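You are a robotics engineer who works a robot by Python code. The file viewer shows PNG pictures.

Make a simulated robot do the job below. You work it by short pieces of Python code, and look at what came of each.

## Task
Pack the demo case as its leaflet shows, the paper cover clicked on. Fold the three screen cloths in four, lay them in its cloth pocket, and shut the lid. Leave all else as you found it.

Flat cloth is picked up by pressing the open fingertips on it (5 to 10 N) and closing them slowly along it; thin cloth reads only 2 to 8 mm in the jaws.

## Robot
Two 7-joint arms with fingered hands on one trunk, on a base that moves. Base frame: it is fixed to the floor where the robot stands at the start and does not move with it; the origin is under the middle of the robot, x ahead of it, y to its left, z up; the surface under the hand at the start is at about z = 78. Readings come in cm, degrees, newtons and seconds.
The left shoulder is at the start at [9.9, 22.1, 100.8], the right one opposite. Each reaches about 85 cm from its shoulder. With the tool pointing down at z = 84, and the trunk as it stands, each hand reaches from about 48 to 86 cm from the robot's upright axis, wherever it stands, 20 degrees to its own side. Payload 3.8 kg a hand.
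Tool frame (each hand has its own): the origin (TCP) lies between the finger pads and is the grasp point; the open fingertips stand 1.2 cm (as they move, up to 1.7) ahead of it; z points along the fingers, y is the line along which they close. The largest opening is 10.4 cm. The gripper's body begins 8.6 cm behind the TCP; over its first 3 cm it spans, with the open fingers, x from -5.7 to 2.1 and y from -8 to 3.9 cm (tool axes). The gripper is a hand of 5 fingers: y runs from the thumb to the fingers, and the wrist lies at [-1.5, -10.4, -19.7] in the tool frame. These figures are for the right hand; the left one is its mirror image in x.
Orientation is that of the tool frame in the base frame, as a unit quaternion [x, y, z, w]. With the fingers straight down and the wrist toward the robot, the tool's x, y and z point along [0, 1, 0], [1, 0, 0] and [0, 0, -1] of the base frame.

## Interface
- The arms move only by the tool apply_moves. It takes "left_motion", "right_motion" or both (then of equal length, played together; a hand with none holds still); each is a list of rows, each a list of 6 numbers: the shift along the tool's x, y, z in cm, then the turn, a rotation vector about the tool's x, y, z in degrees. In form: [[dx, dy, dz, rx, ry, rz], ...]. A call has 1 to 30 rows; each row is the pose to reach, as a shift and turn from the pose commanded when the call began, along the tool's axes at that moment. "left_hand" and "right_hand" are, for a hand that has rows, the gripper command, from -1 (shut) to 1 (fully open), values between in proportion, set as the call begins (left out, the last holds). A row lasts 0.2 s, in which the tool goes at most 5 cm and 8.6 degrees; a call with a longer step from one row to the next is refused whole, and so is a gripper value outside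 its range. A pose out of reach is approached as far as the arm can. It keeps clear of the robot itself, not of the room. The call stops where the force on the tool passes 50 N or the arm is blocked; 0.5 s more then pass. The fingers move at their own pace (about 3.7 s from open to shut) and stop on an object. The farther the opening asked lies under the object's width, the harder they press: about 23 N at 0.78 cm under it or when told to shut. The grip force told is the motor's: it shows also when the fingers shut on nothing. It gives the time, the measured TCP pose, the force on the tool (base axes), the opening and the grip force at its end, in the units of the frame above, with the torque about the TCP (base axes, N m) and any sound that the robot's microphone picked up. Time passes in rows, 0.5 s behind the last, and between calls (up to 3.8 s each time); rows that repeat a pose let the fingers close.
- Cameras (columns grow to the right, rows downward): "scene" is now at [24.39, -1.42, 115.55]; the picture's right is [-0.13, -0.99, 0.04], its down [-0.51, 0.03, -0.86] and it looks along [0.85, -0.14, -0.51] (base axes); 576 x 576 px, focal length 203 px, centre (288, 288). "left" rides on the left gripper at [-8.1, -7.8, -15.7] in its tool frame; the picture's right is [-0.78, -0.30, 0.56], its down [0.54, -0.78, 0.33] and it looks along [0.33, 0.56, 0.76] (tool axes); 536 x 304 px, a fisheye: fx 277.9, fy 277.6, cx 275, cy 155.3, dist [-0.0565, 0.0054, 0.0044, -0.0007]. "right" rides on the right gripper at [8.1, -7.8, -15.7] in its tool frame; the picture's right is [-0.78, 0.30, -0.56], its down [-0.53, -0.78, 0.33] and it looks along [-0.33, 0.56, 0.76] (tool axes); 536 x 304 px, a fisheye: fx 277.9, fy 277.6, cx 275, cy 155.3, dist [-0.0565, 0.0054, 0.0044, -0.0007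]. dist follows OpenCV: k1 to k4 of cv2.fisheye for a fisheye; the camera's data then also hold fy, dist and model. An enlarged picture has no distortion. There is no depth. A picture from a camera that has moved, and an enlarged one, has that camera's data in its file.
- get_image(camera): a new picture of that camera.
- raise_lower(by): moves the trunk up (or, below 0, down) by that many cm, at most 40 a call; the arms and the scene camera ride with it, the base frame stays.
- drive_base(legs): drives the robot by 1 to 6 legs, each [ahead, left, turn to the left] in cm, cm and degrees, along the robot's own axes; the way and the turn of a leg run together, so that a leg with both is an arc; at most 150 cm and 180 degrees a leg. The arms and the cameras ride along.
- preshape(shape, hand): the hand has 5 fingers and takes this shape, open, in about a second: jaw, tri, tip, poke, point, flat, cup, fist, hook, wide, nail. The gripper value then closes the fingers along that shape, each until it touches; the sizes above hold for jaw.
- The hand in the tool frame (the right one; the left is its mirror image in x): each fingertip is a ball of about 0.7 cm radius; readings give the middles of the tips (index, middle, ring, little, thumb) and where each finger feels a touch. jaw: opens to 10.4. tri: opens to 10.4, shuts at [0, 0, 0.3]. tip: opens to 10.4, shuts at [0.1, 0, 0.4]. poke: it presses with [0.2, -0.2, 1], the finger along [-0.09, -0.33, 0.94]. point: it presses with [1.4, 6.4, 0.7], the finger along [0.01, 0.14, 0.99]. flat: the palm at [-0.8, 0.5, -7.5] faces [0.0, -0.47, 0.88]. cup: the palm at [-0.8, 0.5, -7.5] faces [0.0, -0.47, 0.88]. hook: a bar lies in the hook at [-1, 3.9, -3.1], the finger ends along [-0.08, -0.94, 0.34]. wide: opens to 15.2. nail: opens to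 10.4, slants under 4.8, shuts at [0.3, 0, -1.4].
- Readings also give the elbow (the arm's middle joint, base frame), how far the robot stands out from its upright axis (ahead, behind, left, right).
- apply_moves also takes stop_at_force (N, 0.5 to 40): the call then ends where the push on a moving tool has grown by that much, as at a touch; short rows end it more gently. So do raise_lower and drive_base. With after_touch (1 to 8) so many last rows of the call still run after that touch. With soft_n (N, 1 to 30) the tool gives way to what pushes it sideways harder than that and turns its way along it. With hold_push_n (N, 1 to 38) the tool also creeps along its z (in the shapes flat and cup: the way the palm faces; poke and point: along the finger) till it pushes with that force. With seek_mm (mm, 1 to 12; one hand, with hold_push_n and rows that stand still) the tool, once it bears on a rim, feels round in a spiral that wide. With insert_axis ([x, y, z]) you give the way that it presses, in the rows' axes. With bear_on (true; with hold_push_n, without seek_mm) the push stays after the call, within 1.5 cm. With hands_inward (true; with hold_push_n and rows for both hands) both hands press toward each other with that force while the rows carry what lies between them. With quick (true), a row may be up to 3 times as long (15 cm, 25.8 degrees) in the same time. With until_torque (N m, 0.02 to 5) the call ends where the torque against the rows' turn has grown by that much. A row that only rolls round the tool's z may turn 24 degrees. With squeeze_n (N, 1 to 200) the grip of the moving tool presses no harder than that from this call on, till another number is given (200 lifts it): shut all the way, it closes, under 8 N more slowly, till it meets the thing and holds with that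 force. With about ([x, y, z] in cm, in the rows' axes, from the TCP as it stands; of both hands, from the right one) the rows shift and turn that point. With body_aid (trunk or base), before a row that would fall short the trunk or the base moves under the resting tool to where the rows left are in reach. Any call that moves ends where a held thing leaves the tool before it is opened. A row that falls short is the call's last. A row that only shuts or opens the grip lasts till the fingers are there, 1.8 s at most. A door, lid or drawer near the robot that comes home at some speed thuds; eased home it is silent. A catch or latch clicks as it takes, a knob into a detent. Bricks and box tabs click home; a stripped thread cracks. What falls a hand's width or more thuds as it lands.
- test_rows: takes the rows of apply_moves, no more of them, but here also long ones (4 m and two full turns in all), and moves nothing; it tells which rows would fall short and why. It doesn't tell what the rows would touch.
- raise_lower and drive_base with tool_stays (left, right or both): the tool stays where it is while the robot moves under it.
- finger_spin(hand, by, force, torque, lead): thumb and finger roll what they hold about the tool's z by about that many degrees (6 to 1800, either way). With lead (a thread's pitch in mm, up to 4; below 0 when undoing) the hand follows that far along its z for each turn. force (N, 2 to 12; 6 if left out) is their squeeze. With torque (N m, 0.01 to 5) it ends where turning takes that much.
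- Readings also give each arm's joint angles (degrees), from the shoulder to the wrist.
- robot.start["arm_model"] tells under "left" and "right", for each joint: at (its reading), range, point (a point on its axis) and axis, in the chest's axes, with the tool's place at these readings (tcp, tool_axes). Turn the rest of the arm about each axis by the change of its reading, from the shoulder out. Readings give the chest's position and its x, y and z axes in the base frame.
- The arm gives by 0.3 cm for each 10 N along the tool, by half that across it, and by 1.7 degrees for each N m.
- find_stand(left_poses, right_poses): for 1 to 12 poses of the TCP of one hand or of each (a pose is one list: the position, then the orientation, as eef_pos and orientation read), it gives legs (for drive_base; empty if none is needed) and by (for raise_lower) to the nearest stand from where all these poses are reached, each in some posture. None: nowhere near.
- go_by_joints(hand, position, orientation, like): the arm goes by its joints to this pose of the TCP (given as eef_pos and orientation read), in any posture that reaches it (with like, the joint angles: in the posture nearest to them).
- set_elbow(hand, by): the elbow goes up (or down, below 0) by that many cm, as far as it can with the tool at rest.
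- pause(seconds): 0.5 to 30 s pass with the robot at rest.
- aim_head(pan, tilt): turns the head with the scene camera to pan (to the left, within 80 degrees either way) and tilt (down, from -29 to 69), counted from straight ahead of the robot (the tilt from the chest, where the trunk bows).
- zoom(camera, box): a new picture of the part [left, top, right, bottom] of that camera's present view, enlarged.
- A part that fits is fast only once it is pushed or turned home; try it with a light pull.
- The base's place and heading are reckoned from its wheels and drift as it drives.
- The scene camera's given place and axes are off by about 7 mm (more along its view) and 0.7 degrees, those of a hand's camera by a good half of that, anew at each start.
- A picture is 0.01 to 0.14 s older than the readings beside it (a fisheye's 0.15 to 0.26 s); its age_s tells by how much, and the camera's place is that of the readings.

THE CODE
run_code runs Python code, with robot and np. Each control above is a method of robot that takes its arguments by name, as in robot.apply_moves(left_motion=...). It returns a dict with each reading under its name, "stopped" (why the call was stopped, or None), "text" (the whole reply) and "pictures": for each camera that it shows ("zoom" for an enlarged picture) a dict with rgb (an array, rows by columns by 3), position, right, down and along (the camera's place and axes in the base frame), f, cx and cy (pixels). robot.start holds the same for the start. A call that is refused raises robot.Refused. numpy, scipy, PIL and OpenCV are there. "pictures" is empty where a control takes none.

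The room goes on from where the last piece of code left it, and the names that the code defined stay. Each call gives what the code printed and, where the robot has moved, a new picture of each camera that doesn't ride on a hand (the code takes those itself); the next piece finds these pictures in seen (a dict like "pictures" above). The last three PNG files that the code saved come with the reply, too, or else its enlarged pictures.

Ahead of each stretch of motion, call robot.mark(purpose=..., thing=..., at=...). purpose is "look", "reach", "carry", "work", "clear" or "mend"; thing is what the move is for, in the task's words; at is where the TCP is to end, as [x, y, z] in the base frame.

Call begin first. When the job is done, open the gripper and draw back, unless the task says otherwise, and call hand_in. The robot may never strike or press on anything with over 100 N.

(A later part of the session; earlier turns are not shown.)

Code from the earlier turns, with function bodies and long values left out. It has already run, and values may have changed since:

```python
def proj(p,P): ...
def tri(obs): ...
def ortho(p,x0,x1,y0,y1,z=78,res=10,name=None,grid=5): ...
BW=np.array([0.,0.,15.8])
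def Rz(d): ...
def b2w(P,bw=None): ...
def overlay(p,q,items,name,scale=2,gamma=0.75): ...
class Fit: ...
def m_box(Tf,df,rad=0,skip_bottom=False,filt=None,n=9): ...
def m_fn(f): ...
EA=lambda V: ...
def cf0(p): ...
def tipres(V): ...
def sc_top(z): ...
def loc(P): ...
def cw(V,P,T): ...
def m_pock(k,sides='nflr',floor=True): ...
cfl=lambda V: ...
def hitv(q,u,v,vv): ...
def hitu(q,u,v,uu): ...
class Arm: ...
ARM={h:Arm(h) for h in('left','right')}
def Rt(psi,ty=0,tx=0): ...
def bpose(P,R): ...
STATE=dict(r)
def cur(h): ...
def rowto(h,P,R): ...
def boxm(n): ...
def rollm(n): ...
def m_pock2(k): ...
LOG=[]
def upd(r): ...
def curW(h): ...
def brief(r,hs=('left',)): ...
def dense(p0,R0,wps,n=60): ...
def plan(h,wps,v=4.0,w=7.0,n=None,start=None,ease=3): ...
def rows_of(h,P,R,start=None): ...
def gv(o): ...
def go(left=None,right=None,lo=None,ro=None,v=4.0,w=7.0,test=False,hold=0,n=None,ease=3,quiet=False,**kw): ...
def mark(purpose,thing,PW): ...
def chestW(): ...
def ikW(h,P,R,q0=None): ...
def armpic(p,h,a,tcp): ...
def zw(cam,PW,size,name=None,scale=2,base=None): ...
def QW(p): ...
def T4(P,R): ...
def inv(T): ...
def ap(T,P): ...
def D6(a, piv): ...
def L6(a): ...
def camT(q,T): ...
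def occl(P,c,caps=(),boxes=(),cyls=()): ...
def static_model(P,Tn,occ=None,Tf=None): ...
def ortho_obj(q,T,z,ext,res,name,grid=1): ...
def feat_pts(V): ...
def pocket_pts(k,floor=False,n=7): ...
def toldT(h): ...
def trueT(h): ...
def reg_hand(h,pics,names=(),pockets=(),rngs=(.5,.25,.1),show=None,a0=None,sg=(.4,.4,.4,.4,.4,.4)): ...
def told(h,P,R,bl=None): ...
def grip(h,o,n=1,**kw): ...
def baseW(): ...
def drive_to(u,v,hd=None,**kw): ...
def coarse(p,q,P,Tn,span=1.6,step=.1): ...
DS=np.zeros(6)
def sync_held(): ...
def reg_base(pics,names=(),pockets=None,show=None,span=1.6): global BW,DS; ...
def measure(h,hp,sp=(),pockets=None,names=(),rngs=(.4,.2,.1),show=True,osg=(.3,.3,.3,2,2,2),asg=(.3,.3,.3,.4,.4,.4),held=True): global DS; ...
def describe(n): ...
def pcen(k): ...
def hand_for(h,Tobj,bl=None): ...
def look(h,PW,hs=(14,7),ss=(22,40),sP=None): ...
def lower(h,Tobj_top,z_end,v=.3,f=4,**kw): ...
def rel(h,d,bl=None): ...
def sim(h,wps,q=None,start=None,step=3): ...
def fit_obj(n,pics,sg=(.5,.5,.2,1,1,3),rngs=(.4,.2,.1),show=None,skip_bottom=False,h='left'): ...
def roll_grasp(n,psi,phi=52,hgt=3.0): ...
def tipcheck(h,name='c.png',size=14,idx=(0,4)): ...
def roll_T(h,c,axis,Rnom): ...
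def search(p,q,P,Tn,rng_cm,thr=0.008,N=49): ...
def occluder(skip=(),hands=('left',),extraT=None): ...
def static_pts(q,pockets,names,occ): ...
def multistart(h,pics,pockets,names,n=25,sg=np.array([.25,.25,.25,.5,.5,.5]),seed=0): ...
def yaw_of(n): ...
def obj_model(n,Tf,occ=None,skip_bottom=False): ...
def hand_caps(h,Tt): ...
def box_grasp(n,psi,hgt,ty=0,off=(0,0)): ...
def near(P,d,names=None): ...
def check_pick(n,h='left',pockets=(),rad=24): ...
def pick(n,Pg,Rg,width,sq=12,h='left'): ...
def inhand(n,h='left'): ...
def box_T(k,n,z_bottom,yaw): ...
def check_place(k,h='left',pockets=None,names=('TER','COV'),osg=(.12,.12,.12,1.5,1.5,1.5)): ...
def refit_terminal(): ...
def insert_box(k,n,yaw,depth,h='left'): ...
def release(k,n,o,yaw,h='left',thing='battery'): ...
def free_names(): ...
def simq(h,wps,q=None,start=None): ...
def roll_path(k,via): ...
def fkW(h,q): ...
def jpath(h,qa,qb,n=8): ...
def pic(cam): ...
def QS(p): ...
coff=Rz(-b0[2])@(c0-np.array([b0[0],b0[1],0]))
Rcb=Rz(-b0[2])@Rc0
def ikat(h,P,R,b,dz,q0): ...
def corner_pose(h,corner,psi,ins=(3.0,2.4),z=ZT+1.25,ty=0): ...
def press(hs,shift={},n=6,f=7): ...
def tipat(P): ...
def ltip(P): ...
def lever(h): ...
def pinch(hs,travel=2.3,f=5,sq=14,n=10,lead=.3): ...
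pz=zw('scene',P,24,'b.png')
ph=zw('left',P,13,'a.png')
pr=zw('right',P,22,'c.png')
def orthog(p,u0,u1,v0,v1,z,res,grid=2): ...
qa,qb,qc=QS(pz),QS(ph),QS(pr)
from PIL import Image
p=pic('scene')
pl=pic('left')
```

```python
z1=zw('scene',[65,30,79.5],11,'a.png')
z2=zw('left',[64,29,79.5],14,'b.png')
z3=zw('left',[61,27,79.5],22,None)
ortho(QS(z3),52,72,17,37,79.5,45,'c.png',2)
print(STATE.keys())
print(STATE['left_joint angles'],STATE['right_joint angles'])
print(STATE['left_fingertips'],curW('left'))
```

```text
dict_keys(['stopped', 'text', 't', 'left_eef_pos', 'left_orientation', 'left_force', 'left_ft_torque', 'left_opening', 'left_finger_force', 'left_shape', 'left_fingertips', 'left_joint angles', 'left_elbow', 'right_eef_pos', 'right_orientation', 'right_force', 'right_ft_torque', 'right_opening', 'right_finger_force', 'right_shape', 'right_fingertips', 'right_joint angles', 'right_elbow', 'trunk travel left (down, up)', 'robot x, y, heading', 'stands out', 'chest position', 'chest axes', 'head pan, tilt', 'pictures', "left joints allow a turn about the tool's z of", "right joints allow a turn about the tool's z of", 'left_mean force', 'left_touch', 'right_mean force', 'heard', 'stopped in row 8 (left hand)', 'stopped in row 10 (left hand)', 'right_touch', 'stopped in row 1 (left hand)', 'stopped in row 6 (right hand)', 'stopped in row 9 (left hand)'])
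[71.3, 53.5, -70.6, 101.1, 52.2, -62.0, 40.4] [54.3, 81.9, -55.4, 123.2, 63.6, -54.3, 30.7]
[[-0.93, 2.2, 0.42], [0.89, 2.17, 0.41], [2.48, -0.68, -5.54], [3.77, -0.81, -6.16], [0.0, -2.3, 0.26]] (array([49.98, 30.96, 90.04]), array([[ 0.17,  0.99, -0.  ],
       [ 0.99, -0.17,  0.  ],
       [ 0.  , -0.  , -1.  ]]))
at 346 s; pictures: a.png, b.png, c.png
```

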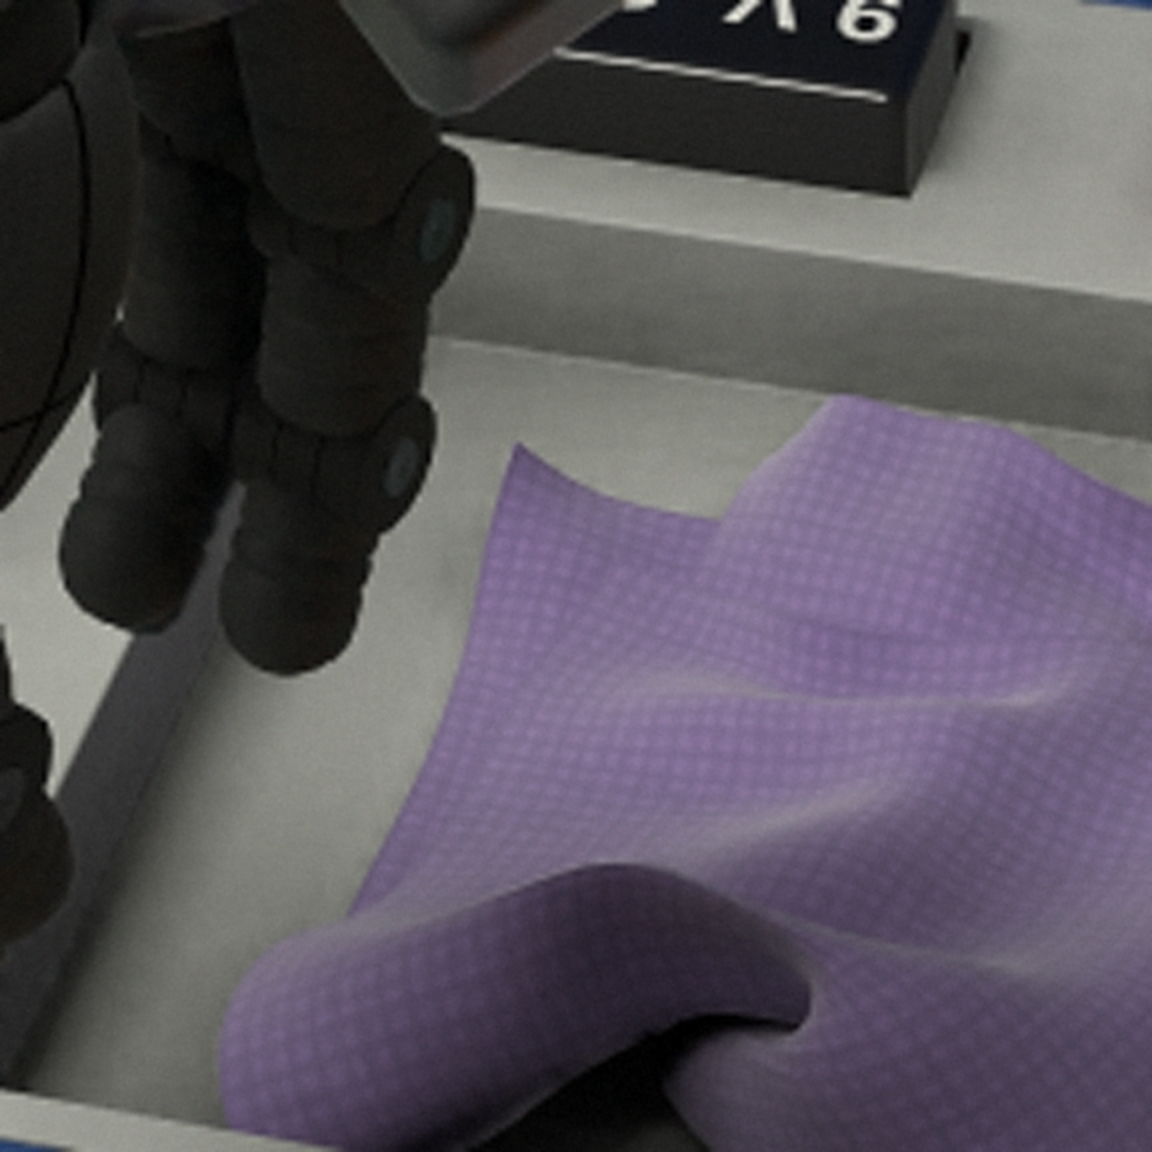

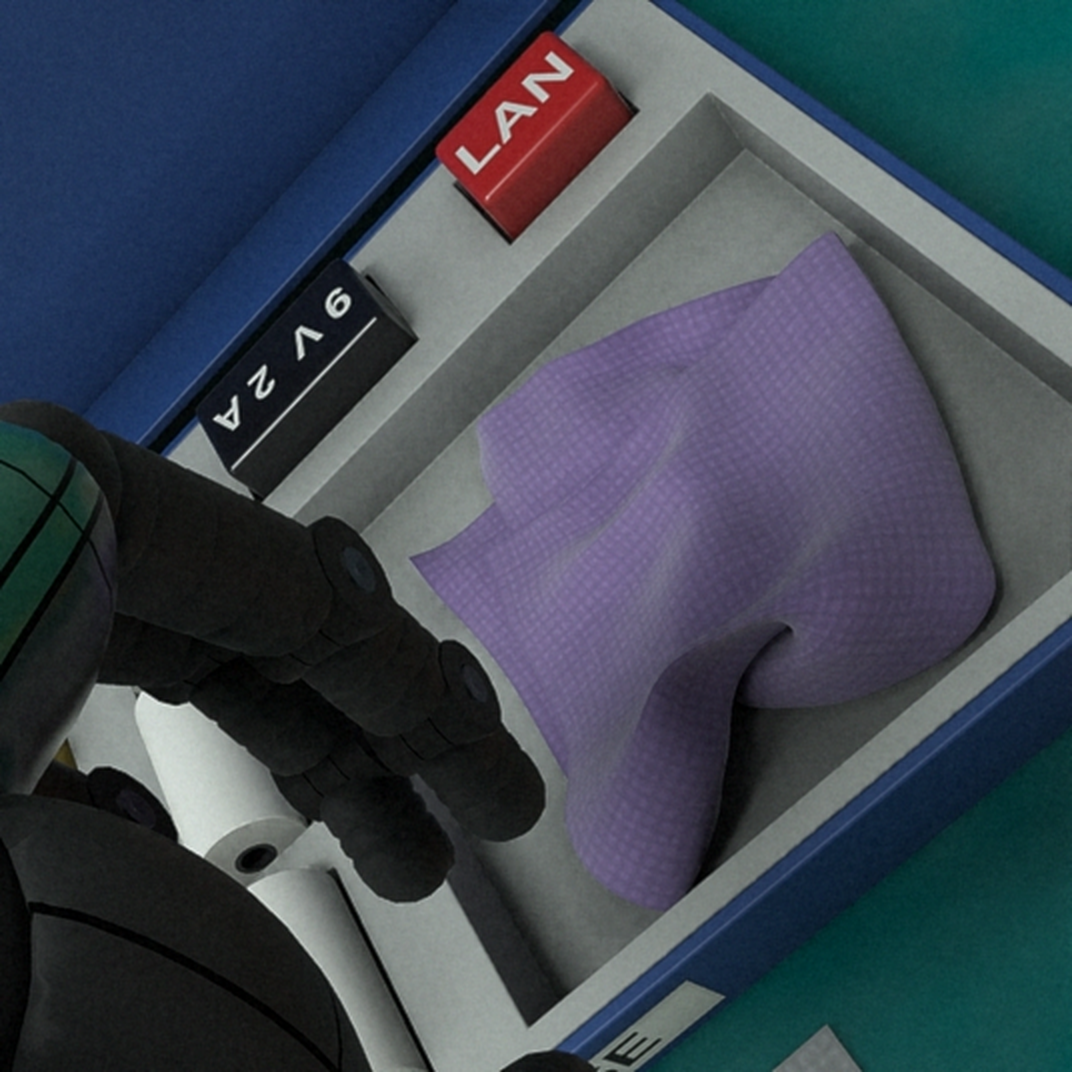

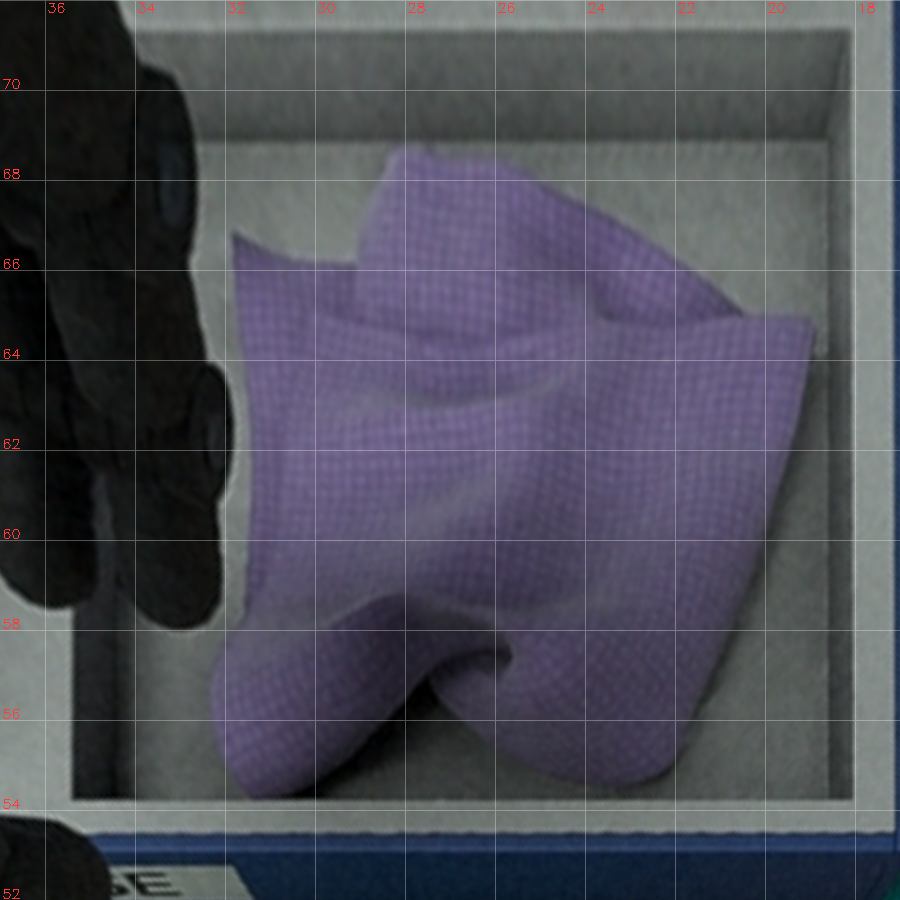

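```python
for h in ('left','right'): print(h,ARM[h].rng.tolist())
print(coff,Rcb,baseW())
print([ (k,v) for k,v in STATE.items() if 'allow' in k])
print(len(LOG),str(LOG[-1])[:300])
try:
    xs=[l.get('robot x, y, heading') for l in LOG if isinstance(l,dict) and l.get('robot x, y, heading')]
    u_=[]
    for x in xs:
        if not u_ or np.abs(np.array(x)-u_[-1]).max()>1: u_.append(np.array(x))
    for x in u_: print(b2w([x[0],x[1],0])[:2].round(1),round(x[2]-BW[2],1))
except Exception as e: print(e)
print(STATE['text'][-1500:])
```

```text
left [[-66.0, 170.0], [-23.0, 147.0], [-147.0, 147.0], [2.0, 144.0], [-164.0, 164.0], [-115.0, 115.0], [-172.0, 172.0]]
right [[-66.0, 170.0], [-23.0, 147.0], [-147.0, 147.0], [2.0, 144.0], [-164.0, 164.0], [-115.0, 115.0], [-172.0, 172.0]]
[  6.01   0.31 102.07] [[ 0.95  0.    0.31]
 [-0.    1.   -0.  ]
 [-0.31  0.    0.95]] [-7.87 11.33  0.16]
[("left joints allow a turn about the tool's z of", [120.0, -150.0]), ("right joints allow a turn about the tool's z of", [140.0, -190.0])]
143 {'stopped': None, 'text': "t: 346.0\nleft_eef_pos: [39.59, 43.57, 90.04]\nleft_orientation: [0.668, 0.744, 0.001, -0.002]\nleft_force: [-0.1, 0.2, -0.3]\nleft_mean force: [-0.35, 0.05, -0.27]\nleft_ft_torque: [-0.04, -0.04, -0.01]\nleft_opening: 3.0\nleft_finger_force: 0.0\nleft_shape: tri\nleft_fin
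[0.1 0.1] -15.9
[ 0.5 16.6] -16.1
[ 1.  -0.6] -15.8
[ -8.5 -19.9] -0.3
[-7.9 11.4] 0.2
t: 346.0
left_eef_pos: [39.59, 43.57, 90.04]
left_orientation: [0.668, 0.744, 0.001, -0.002]
left_force: [-0.1, 0.2, -0.3]
left_mean force: [-0.35, 0.05, -0.27]
left_ft_torque: [-0.04, -0.04, -0.01]
left_opening: 3.0
left_finger_force: 0.0
left_shape: tri
left_fingertips: [[-0.93, 2.2, 0.42], [0.89, 2.17, 0.41], [2.48, -0.68, -5.54], [3.77, -0.81, -6.16], [0.0, -2.3, 0.26]]
left_joint angles: [71.3, 53.5, -70.6, 101.1, 52.2, -62.0, 40.4]
left_elbow: [-1.1, 57.1, 109.7]
right_eef_pos: [42.34, -5.05, 92.03]
right_orientation: [0.489, 0.873, -0.004, -0.001]
right_force: [0.1, 0.1, 0.1]
right_mean force: [-0.03, 0.11, 0.06]
right_ft_torque: [0.0, 0.01, 0.0]
right_opening: 4.06
right_finger_force: 0.1
right_shape: tri
right_fingertips: [[0.9, 2.7, 0.34], [-0.8, 2.67, 0.33], [-2.43, -0.77, -5.6], [-3.6, -0.8, -6.23], [-0.11, -2.8, 0.32]]
right_joint angles: [54.3, 81.9, -55.4, 123.2, 63.6, -54.3, 30.7]
right_elbow: [13.59, -37.19, 114.09]
left joints allow a turn about the tool's z of: [120.0, -150.0]
trunk travel left (down, up): [-24.9, 20.8]
robot x, y, heading: [-10.59, 8.72, 16.2]
stands out: [64.0, 38.0, 51.0, 58.0]
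chest position: [-10.1, 8.74, 117.67]
chest axes: [[0.954, 0.277, -0.1144], [-0.2789, 0.9603, 0.0001], [0.1099, 0.0319, 0.9934]]
head pan, tilt: [15.1, 32.0]
at 346 s; pictures: none, as the robot has not moved
```

```python
def ikb(h,P,R,b,q0=None,dz=0):
    c,Rc=chestW();b0=baseW();dR=Rz((b[2] if len(b)>2 else b0[2])-b0[2]);c=np.array([b[0],b[1],dz])+dR@(c-[b0[0],b0[1],0]);Rc=dR@Rc
    q,e,Pj=ARM[h].ik(Rc.T@(np.array(P,float)-c),Rc.T@R,STATE[h+'_joint angles'] if q0 is None else q0);A=ARM[h]
    m=np.min(np.minimum(q-A.rng[:,0],A.rng[:,1]-q));return q,e,Pj@Rc.T+c,m
def chk(h,P,R,b,q0=None,dz=0,tag=''):
    q,e,Pj,m=ikb(h,P,R,b,q0,dz);print(tag,h[0],np.round(P,1),q.round(0),'err %.2f m %.0f'%(e,m),'elb',Pj[3].round(0),'wr',Pj[5].round(0),'d %.0f'%np.linalg.norm(Pj[5]-Pj[1]));return q
def segd(a,b,c,d,n=12):
    s=np.linspace(0,1,n)[:,None];A=a+(b-a)*s;B=c+(d-c)*s;return np.linalg.norm(A[:,None]-B[None],axis=2).min()
def capsT(h,P,R,o,shape='tip'):
    keep=STATE[h+'_fingertips'];g=o/2+.7;m=-1 if h=='left' else 1
    tp=[[.1,g,.4],[-1.0,-.6,-5.3],[-2.45,-.75,-5.6],[-3.7,-.8,-6.2],[0,-g-.1,.3]] if shape=='tip' else [[.9,g,.4],[-.85,g,.4],[-2.45,-.75,-5.6],[-3.7,-.8,-6.2],[0,-g-.1,.3]]
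    STATE[h+'_fingertips']=[[m*t[0],t[1],t[2]] for t in tp];C=hand_caps(h,T4(np.array(P,float),R));STATE[h+'_fingertips']=keep;return C
def gap2(PL_,RL_,PR_,RR_,o=0,shape='tip'):
    A=capsT('left',PL_,RL_,o,shape);B=capsT('right',PR_,RR_,o,shape)
    g=[(segd(a,b,c,d)-r-s,i,j) for i,(a,b,r) in enumerate(A) for j,(c,d,s) in enumerate(B)];x=min(g);return round(x[0],1),x[1:]
for al in (0,20,30,45):
    print('alpha',al,[ (ty,gap2([0,4,0],Rt(-al,-ty),[0,-4,0],Rt(al,ty))) for ty in (0,10,15,20,30)])
print('corner pick')
for b in [(-2,11),(1,11),(4,11),(1,5)]:
    for psi,ty in [(-100,0),(-100,15),(-80,0),(-80,20),(-60,0)]:
        chk('left',[67.6,28.1,80],Rt(psi,ty),b,tag=f'{b} {psi} {ty}')
```

```text
alpha 0 [(0, (np.float64(-6.8), (0, 17))), (10, (np.float64(-3.0), (17, 17))), (15, (np.float64(-5.8), (17, 17))), (20, (np.float64(-2.5), (17, 17))), (30, (np.float64(4.1), (17, 17)))]
alpha 20 [(0, (np.float64(-3.9), (17, 17))), (10, (np.float64(-2.3), (17, 17))), (15, (np.float64(0.7), (17, 17))), (20, (np.float64(3.8), (17, 17))), (30, (np.float64(5.3), (7, 7)))]
alpha 30 [(0, (np.float64(-4.1), (17, 17))), (10, (np.float64(1.2), (17, 17))), (15, (np.float64(3.9), (6, 6))), (20, (np.float64(4.4), (6, 6))), (30, (np.float64(5.1), (7, 7)))]
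alpha 45 [(0, (np.float64(1.1), (6, 6))), (10, (np.float64(2.3), (6, 6))), (15, (np.float64(2.7), (6, 6))), (20, (np.float64(3.1), (6, 6))), (30, (np.float64(3.9), (6, 6)))]
corner pick
(-2, 11) -100 0 l [67.6 28.1 80. ] [  81.    5.  -62.    3.   98.  -79. -110.] err 6.61 m 1 elb [ 31.  33. 111.] wr [ 62.  37. 101.] d 62
(-2, 11) -100 15 l [67.6 28.1 80. ] [  74.   14.  -57.   20.   96.  -71. -112.] err 3.18 m 18 elb [ 30.  38. 108.] wr [ 62.  38. 100.] d 62
(-2, 11) -80 0 l [67.6 28.1 80. ] [ 74.  14. -56.  22.  92. -68. -85.] err 4.07 m 20 elb [ 30.  38. 108.] wr [ 62.  38. 100.] d 62
(-2, 11) -80 20 l [67.6 28.1 80. ] [ 68.  18. -50.  33.  86. -57. -91.] err 0.02 m 31 elb [ 28.  40. 105.] wr [61. 37. 99.] d 61
(-2, 11) -60 0 l [67.6 28.1 80. ] [ 74.  12. -52.  18.  87. -61. -70.] err 1.52 m 16 elb [ 30.  37. 108.] wr [ 62.  37. 100.] d 62
(1, 11) -100 0 l [67.6 28.1 80. ] [  79.    8.  -61.    8.   98.  -80. -108.] err 4.16 m 6 elb [ 34.  34. 110.] wr [ 65.  37. 101.] d 62
(1, 11) -100 15 l [67.6 28.1 80. ] [  78.    7.  -47.    6.   89.  -74. -120.] err 0.80 m 4 elb [ 34.  35. 110.] wr [ 65.  39. 100.] d 62
(1, 11) -80 0 l [67.6 28.1 80. ] [ 79.   6. -52.   3.  92. -72. -95.] err 1.91 m 1 elb [ 34.  34. 110.] wr [ 65.  38. 100.] d 62
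(1, 11) -80 20 l [67.6 28.1 80. ] [ 62.  27. -54.  52.  86. -55. -81.] err 0.00 m 50 elb [ 29.  44. 103.] wr [61. 37. 99.] d 58
(1, 11) -60 0 l [67.6 28.1 80. ] [ 69.  19. -52.  33.  85. -62. -62.] err 0.01 m 31 elb [ 31.  40. 106.] wr [ 64.  38. 100.] d 61
(4, 11) -100 0 l [67.6 28.1 80. ] [  76.   12.  -57.   18.   94.  -83. -103.] err 2.23 m 16 elb [ 36.  37. 108.] wr [ 68.  38. 100.] d 62
(4, 11) -100 15 l [67.6 28.1 80. ] [  67.   22.  -51.   39.   92.  -74. -104.] err 0.01 m 37 elb [ 33.  42. 105.] wr [66. 39. 99.] d 60
(4, 11) -80 0 l [67.6 28.1 80. ] [ 71.  16. -51.  26.  89. -74. -84.] err 0.01 m 24 elb [ 35.  39. 107.] wr [ 67.  39. 100.] d 62
(4, 11) -80 20 l [67.6 28.1 80. ] [ 59.  35. -57.  65.  86. -52. -74.] err 0.00 m 58 elb [ 29.  48. 103.] wr [61. 37. 99.] d 55
(4, 11) -60 0 l [67.6 28.1 80. ] [ 63.  28. -55.  53.  85. -60. -52.] err 0.00 m 51 elb [ 32.  45. 104.] wr [ 64.  38. 100.] d 58
(1, 5) -100 0 l [67.6 28.1 80. ] [  80.   11.  -57.    6.   94.  -84. -113.] err 4.79 m 4 elb [ 34.  30. 110.] wr [ 65.  37. 101.] d 62
(1, 5) -100 15 l [67.6 28.1 80. ] [  79.   12.  -49.    3.   92.  -77. -125.] err 1.56 m 1 elb [ 34.  31. 110.] wr [ 64.  38. 100.] d 62
(1, 5) -80 0 l [67.6 28.1 80. ] [ 79.  12. -54.   4.  94. -75. -98.] err 2.47 m 2 elb [ 34.  31. 110.] wr [ 64.  38. 100.] d 62
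(1, 5) -80 20 l [67.6 28.1 80. ] [ 62.  30. -49.  48.  89. -59. -90.] err 0.01 m 46 elb [ 28.  40. 104.] wr [61. 37. 99.] d 59
(1, 5) -60 0 l [67.6 28.1 80. ] [ 71.  20. -47.  24.  86. -66. -72.] err 0.01 m 22 elb [ 32.  35. 107.] wr [ 64.  38. 100.] d 62
at 346 s; pictures: none, as the robot has not moved
```

```python
mark('mend','purple screen cloth',[60.4,31,90])
r=upd(robot.preshape(shape='tip',hand='left'));print(r['left_fingertips'],r['left_opening'],r['t'])
drive_to(2.8,11.3)
p1=zw('scene',[63,38,81],40);p2=zw('scene',[62,28,80],24,'a.png')
reg_base([p1,p2],names=['TER','B1','B2','rC'],pockets=['C'],span=0,show='b.png')
print(DS,curW('left')[0],curW('right')[0])
ortho(QS(p2),52,72,17,37,79.6,45,'c.png',2)
```

```text
[[-0.17, 5.79, 0.34], [0.99, -0.29, -4.27], [2.48, -0.68, -5.54], [3.77, -0.81, -6.16], [0.05, -5.95, 0.12]] 9.9 346.9
drove None 348.8 [ 2.85 11.07  0.26]
s [-0.21  0.11  0.03 -0.06 -0.04 -0.14] +- [0.04 0.05 0.04 0.04 0.04 0.03]
[('C', 39, 48, 0.009), ('TER', 91, 104, 0.015), ('B1', 38, 38, 0.013), ('B2', 37, 38, 0.036), ('rC', 23, 24, 0.012), ('C', 48, 48, 0.011), ('rC', 6, 24, 0.033)]
BW [ 0.38 -0.08 16.18] base [ 2.64 11.22  0.12]
[-0.    0.    0.03 -0.06 -0.04 -0.  ] [60.39 31.01 89.95] [ 49.56 -16.43  91.97]
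at 349 s; pictures: scene, a.png, b.png, c.png
```

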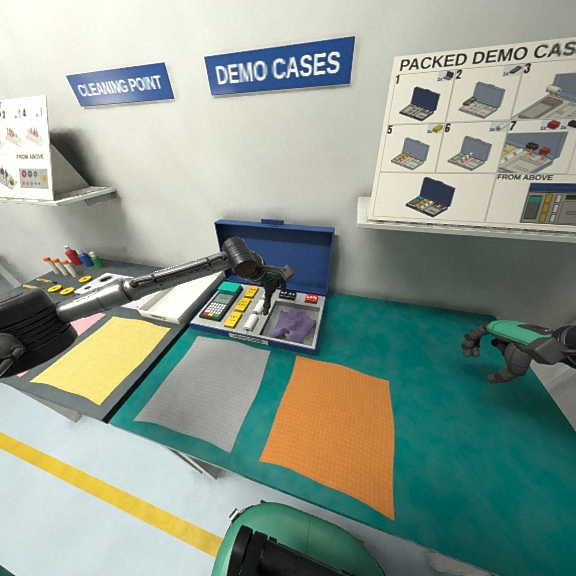

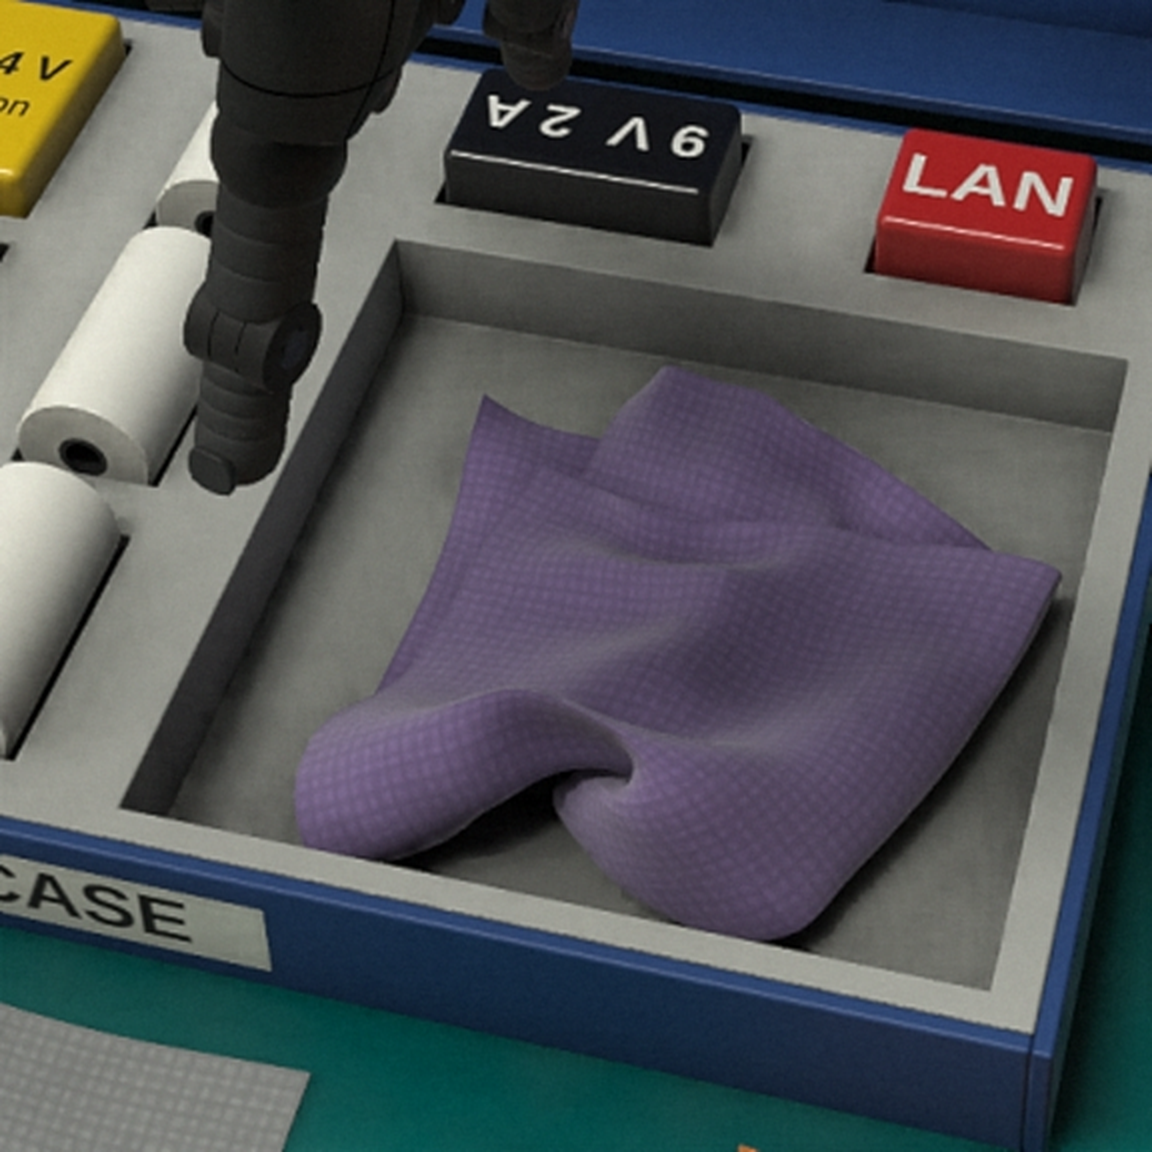

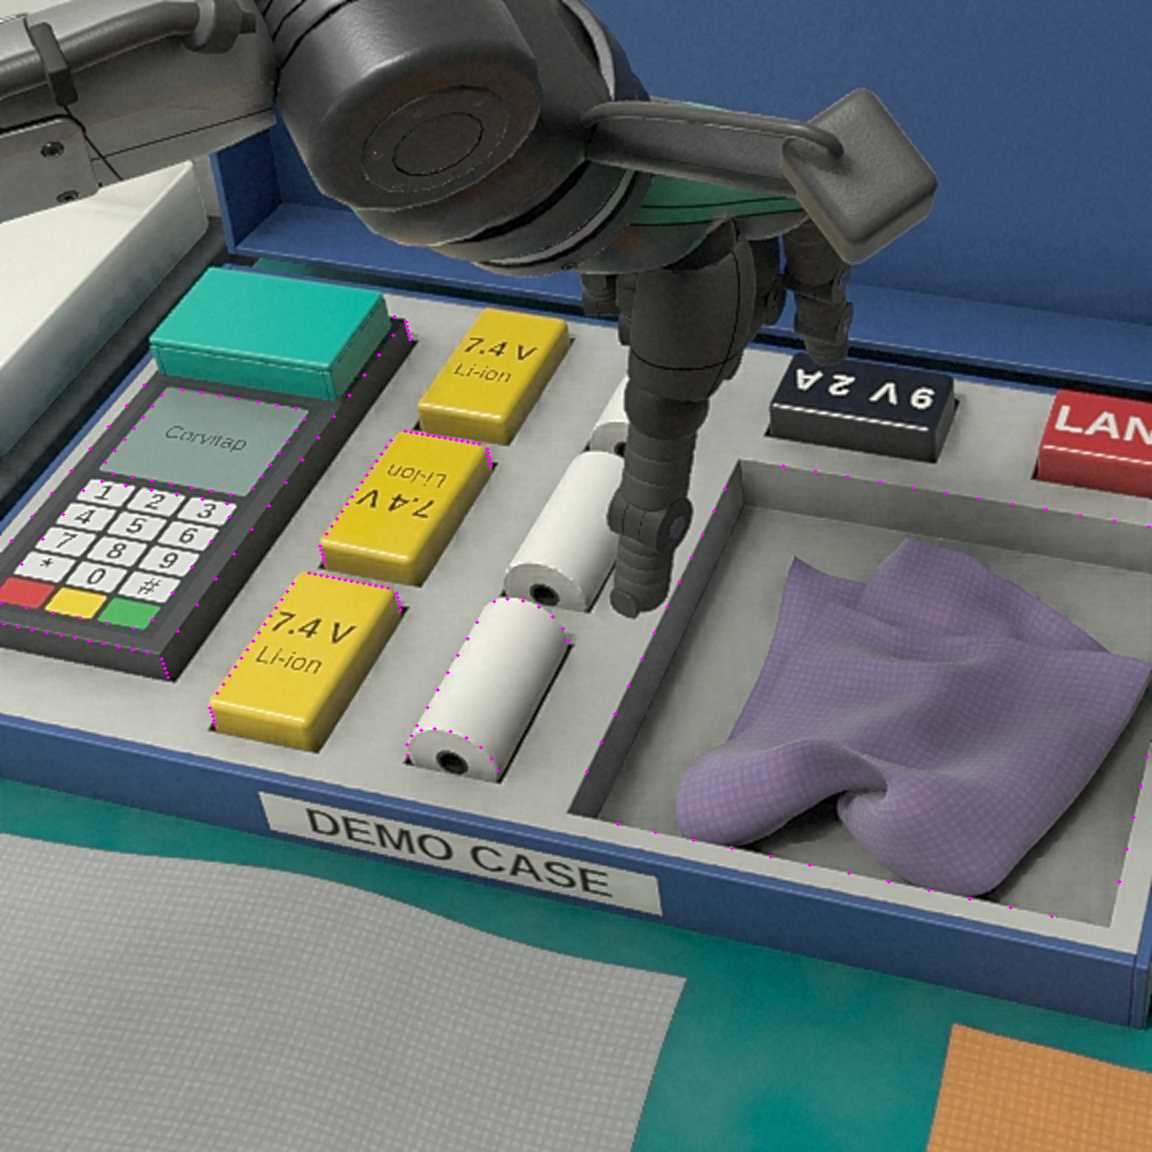

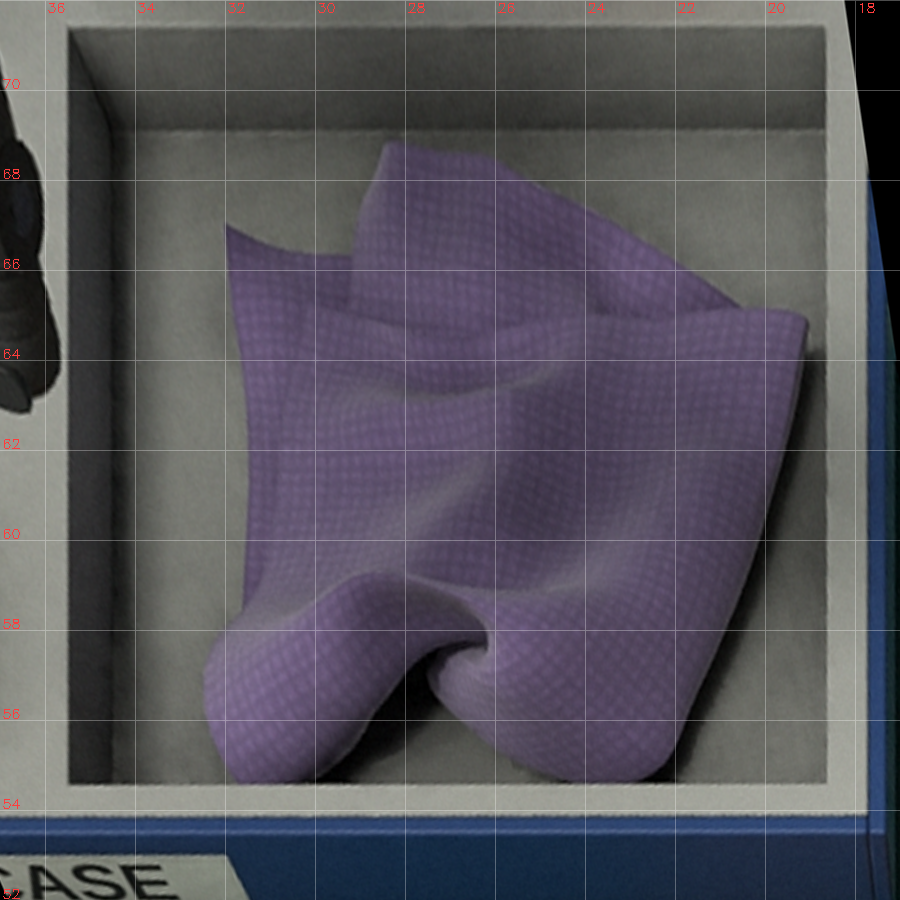

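```python
Rp=Rt(-97,14,1);Pp=np.array([67.25,27.75,82.8])
wp=[told('left',Pp+[-1,0,4],Rp,3),told('left',Pp,Rp)]
sim('left',wp,step=4)
go(left=wp,test=True)
mark('mend','purple screen cloth',Pp)
r=go(left=wp,lo=2.6,hold=2,w=8)
print(ap(trueT('left'),np.array(STATE['left_fingertips'])))
z1=zw('scene',[66,28,80.5],16,'a.png');z2=zw('left',[67,28,80],10,'b.png')
```

```text
[61.7 30.3 89.2] [ 67.  52. -65.  95.  62. -54.  12.] err 0.0 elbow [ 25.  55. 108.] wrist [ 52.  36. 109.]
   [63.4 29.3 88.1] [ 63.  45. -58.  83.  79. -55. -31.] err 0.0 elbow [ 26.  53. 106.] wrist [ 56.  38. 107.]
   [65.2 28.3 86.9] [ 64.  34. -51.  65.  89. -68. -70.] err 0.0 elbow [ 29.  48. 105.] wrist [ 61.  39. 106.]
   [67.1 27.7 82.5] [ 68.  21. -48.  39.  89. -75. -99.] err 0.01 elbow [ 33.  42. 106.] wrist [ 65.  39. 102.]
16 rows: every row is in reach
left 
t 352.2 stopped: None [('left_mean force', [-0.23, 0.23, -0.16]), ('right_mean force', [-0.17, 0.05, -0.16])]
  left W [67.07 27.73 82.52] F [-0.1, 0.1, 0.1] T [0.01, -0.01, 0.02] open 2.44 grip 0.2 elbow [ 32.85  42.81 107.31] q [73.0, 23.6, -64.1, 38.6, 103.8, -70.5, -99.8]
[[66.93 25.8  82.51]
 [66.98 28.25 87.61]
 [68.33 28.42 88.78]
 [69.44 28.42 89.69]
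 [67.52 29.84 82.44]]
at 352 s; pictures: scene, a.png, b.png
```

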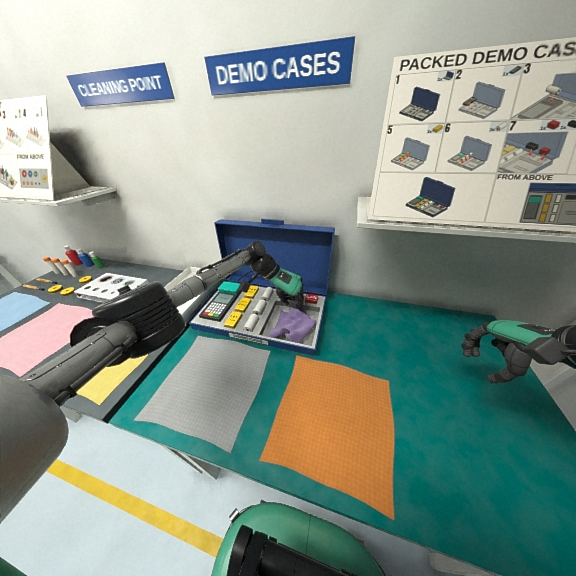

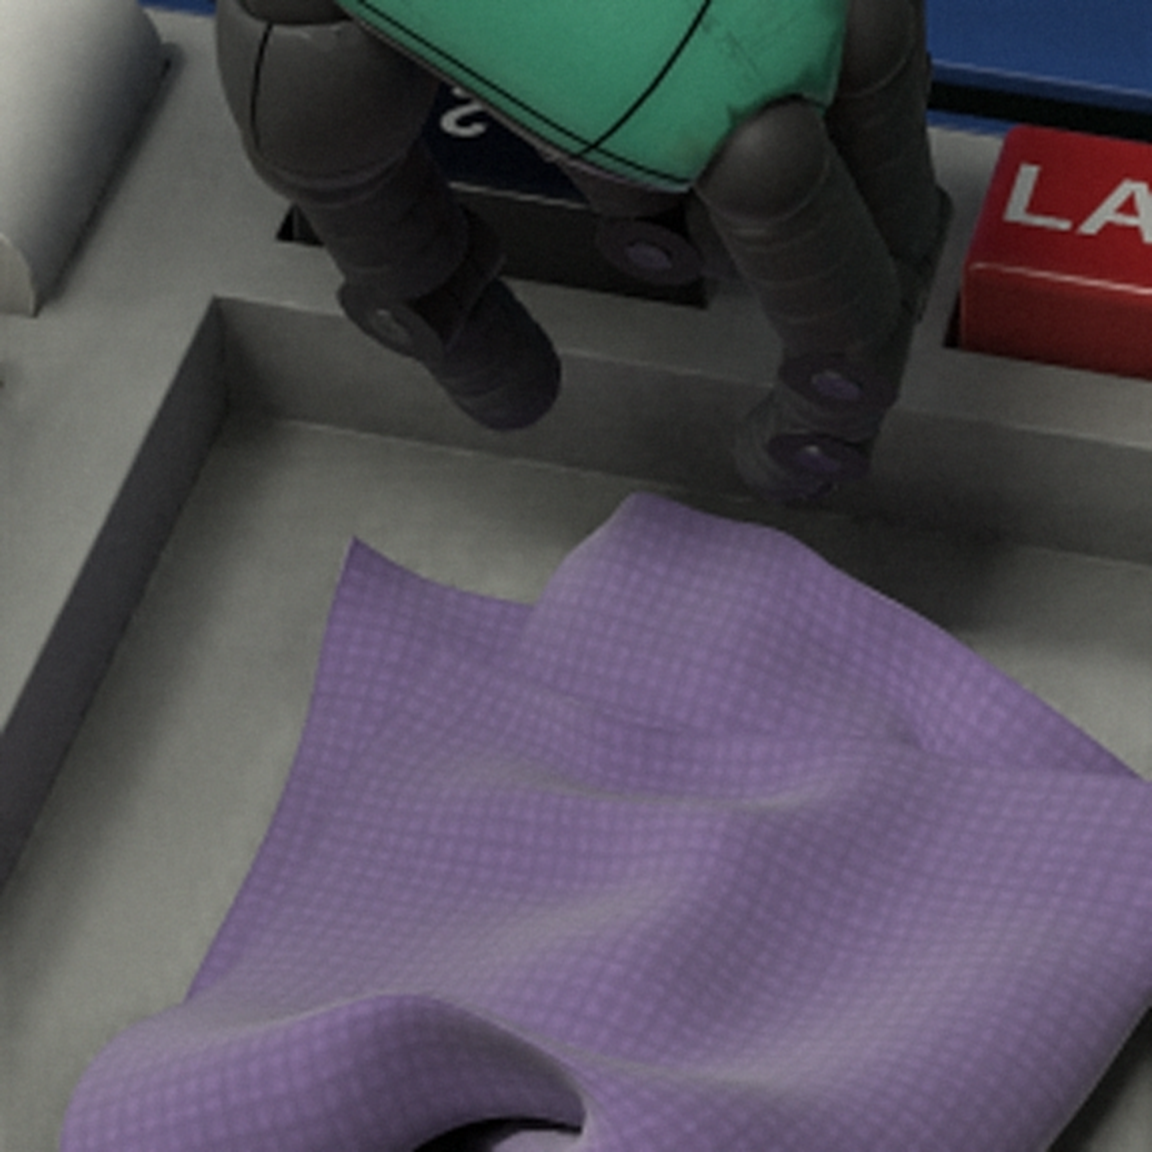

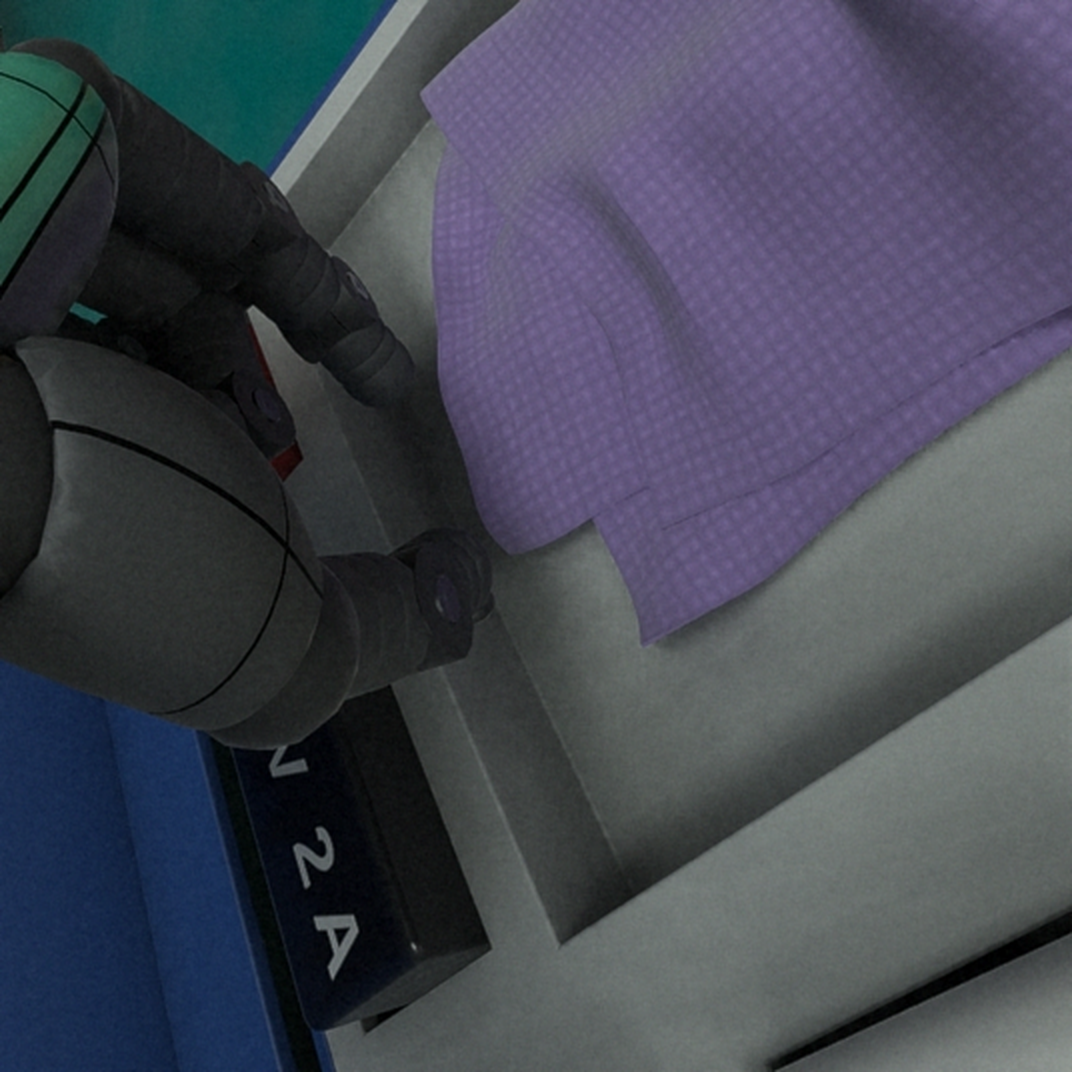

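```python
qa,qb=QS(z1),QS(z2)
print('corner3',tri([(qa,638/2,492/2),(qb,512/2,554/2)]))
print('pointed',tri([(qa,354/2,536/2),(qb,644/2,645/2)]))
print('cross',tri([(qa,533/2,604/2),(qb,594/2,518/2)]))
tp=ap(trueT('left'),np.array(STATE['left_fingertips']))[[0,4]]
print(proj(qa,tp)*2,proj(qb,tp)*2)
im=ortho(qb,62,72,22,34,79.5,80,'a.png',1)
```

```text
corner3 (array([68.72, 28.5 , 79.27]), [0.35744653978594276, 0.3574465397859602])
pointed (array([66.31, 31.82, 80.2 ]), [0.13434289054805942, 0.13434289054804543])
cross (array([66.37, 29.29, 79.43]), [0.13024061564547543, 0.13024061564547224])
[[784.17 464.09]
 [504.88 389.43]] [[375.41 369.88]
 [445.03 578.35]]
at 352 s; pictures: a.png
```

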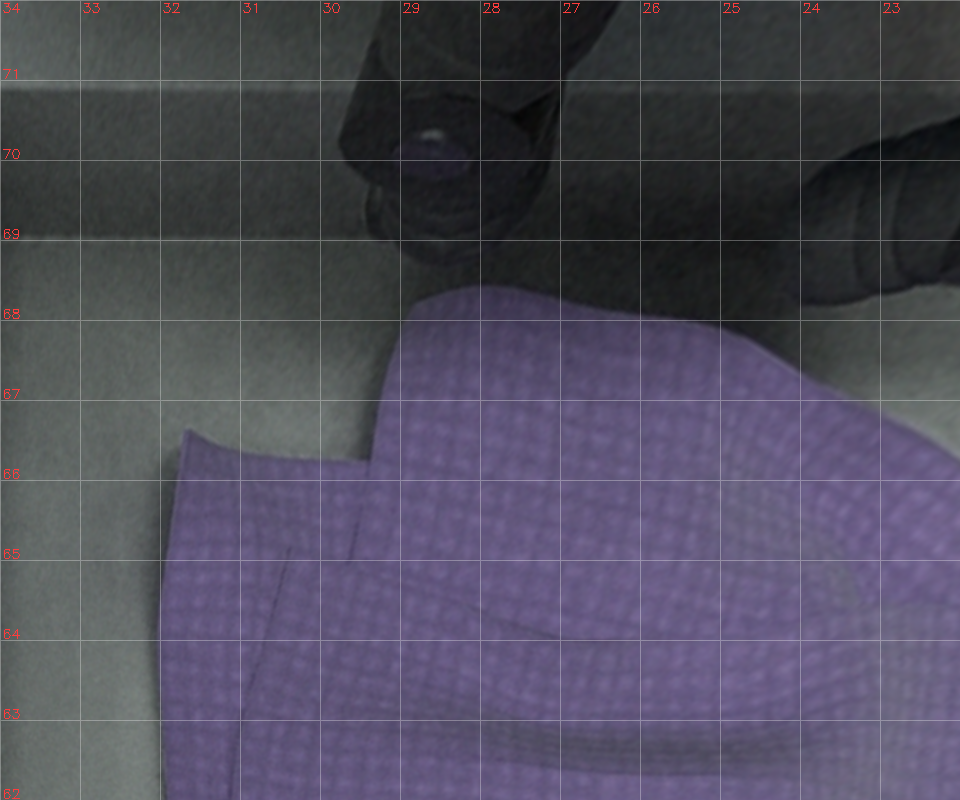

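```python
Pp=np.array([67.2,27.95,80.35])
mark('mend','purple screen cloth',Pp-[0,0,.5])
r=go(left=[told('left',Pp,Rp)],v=1.2,stop_at_force=4,ease=0)
r=press(('left',),n=5,f=5);lever('left')
print(ap(trueT('left'),np.array(STATE['left_fingertips']))[[0,4]],r.get('left_touch'))
z1=zw('scene',[66,28,80.5],16,'a.png');z2=zw('left',[67,28,80],10,'b.png')
```

```text
t 353.6 stopped: None []
  left W [67.13 27.88 80.07] F [-0.2, 0.2, -0.1] T [-0.05, -0.04, 0.02] open 2.44 grip 0.0 elbow [ 33.16  41.28 106.7 ] q [72.0, 20.5, -63.3, 32.3, 103.7, -69.9, -104.2]
t 354.9 stopped: None [('left_mean force', [-0.84, 0.54, 2.17]), ('left_touch', [None, None, None, None, [-0.4, -2.55, 1.21]]), ('right_mean force', [-0.18, 0.04, -0.17])]
  left W [67.24 27.83 79.67] F [-1.5, 0.8, 4.4] T [0.07, -0.02, 0.04] open 2.46 grip 0.1 elbow [ 33.33  40.61 106.7 ] q [72.2, 19.1, -63.1, 29.6, 103.6, -69.9, -105.5]
left F tool [-0.2 -1.  -4.6] load centre y -1.36
[[67.1  25.9  79.65]
 [67.68 29.94 79.6 ]] [None, None, None, None, [-0.4, -2.55, 1.21]]
at 355 s; pictures: scene, a.png, b.png
```

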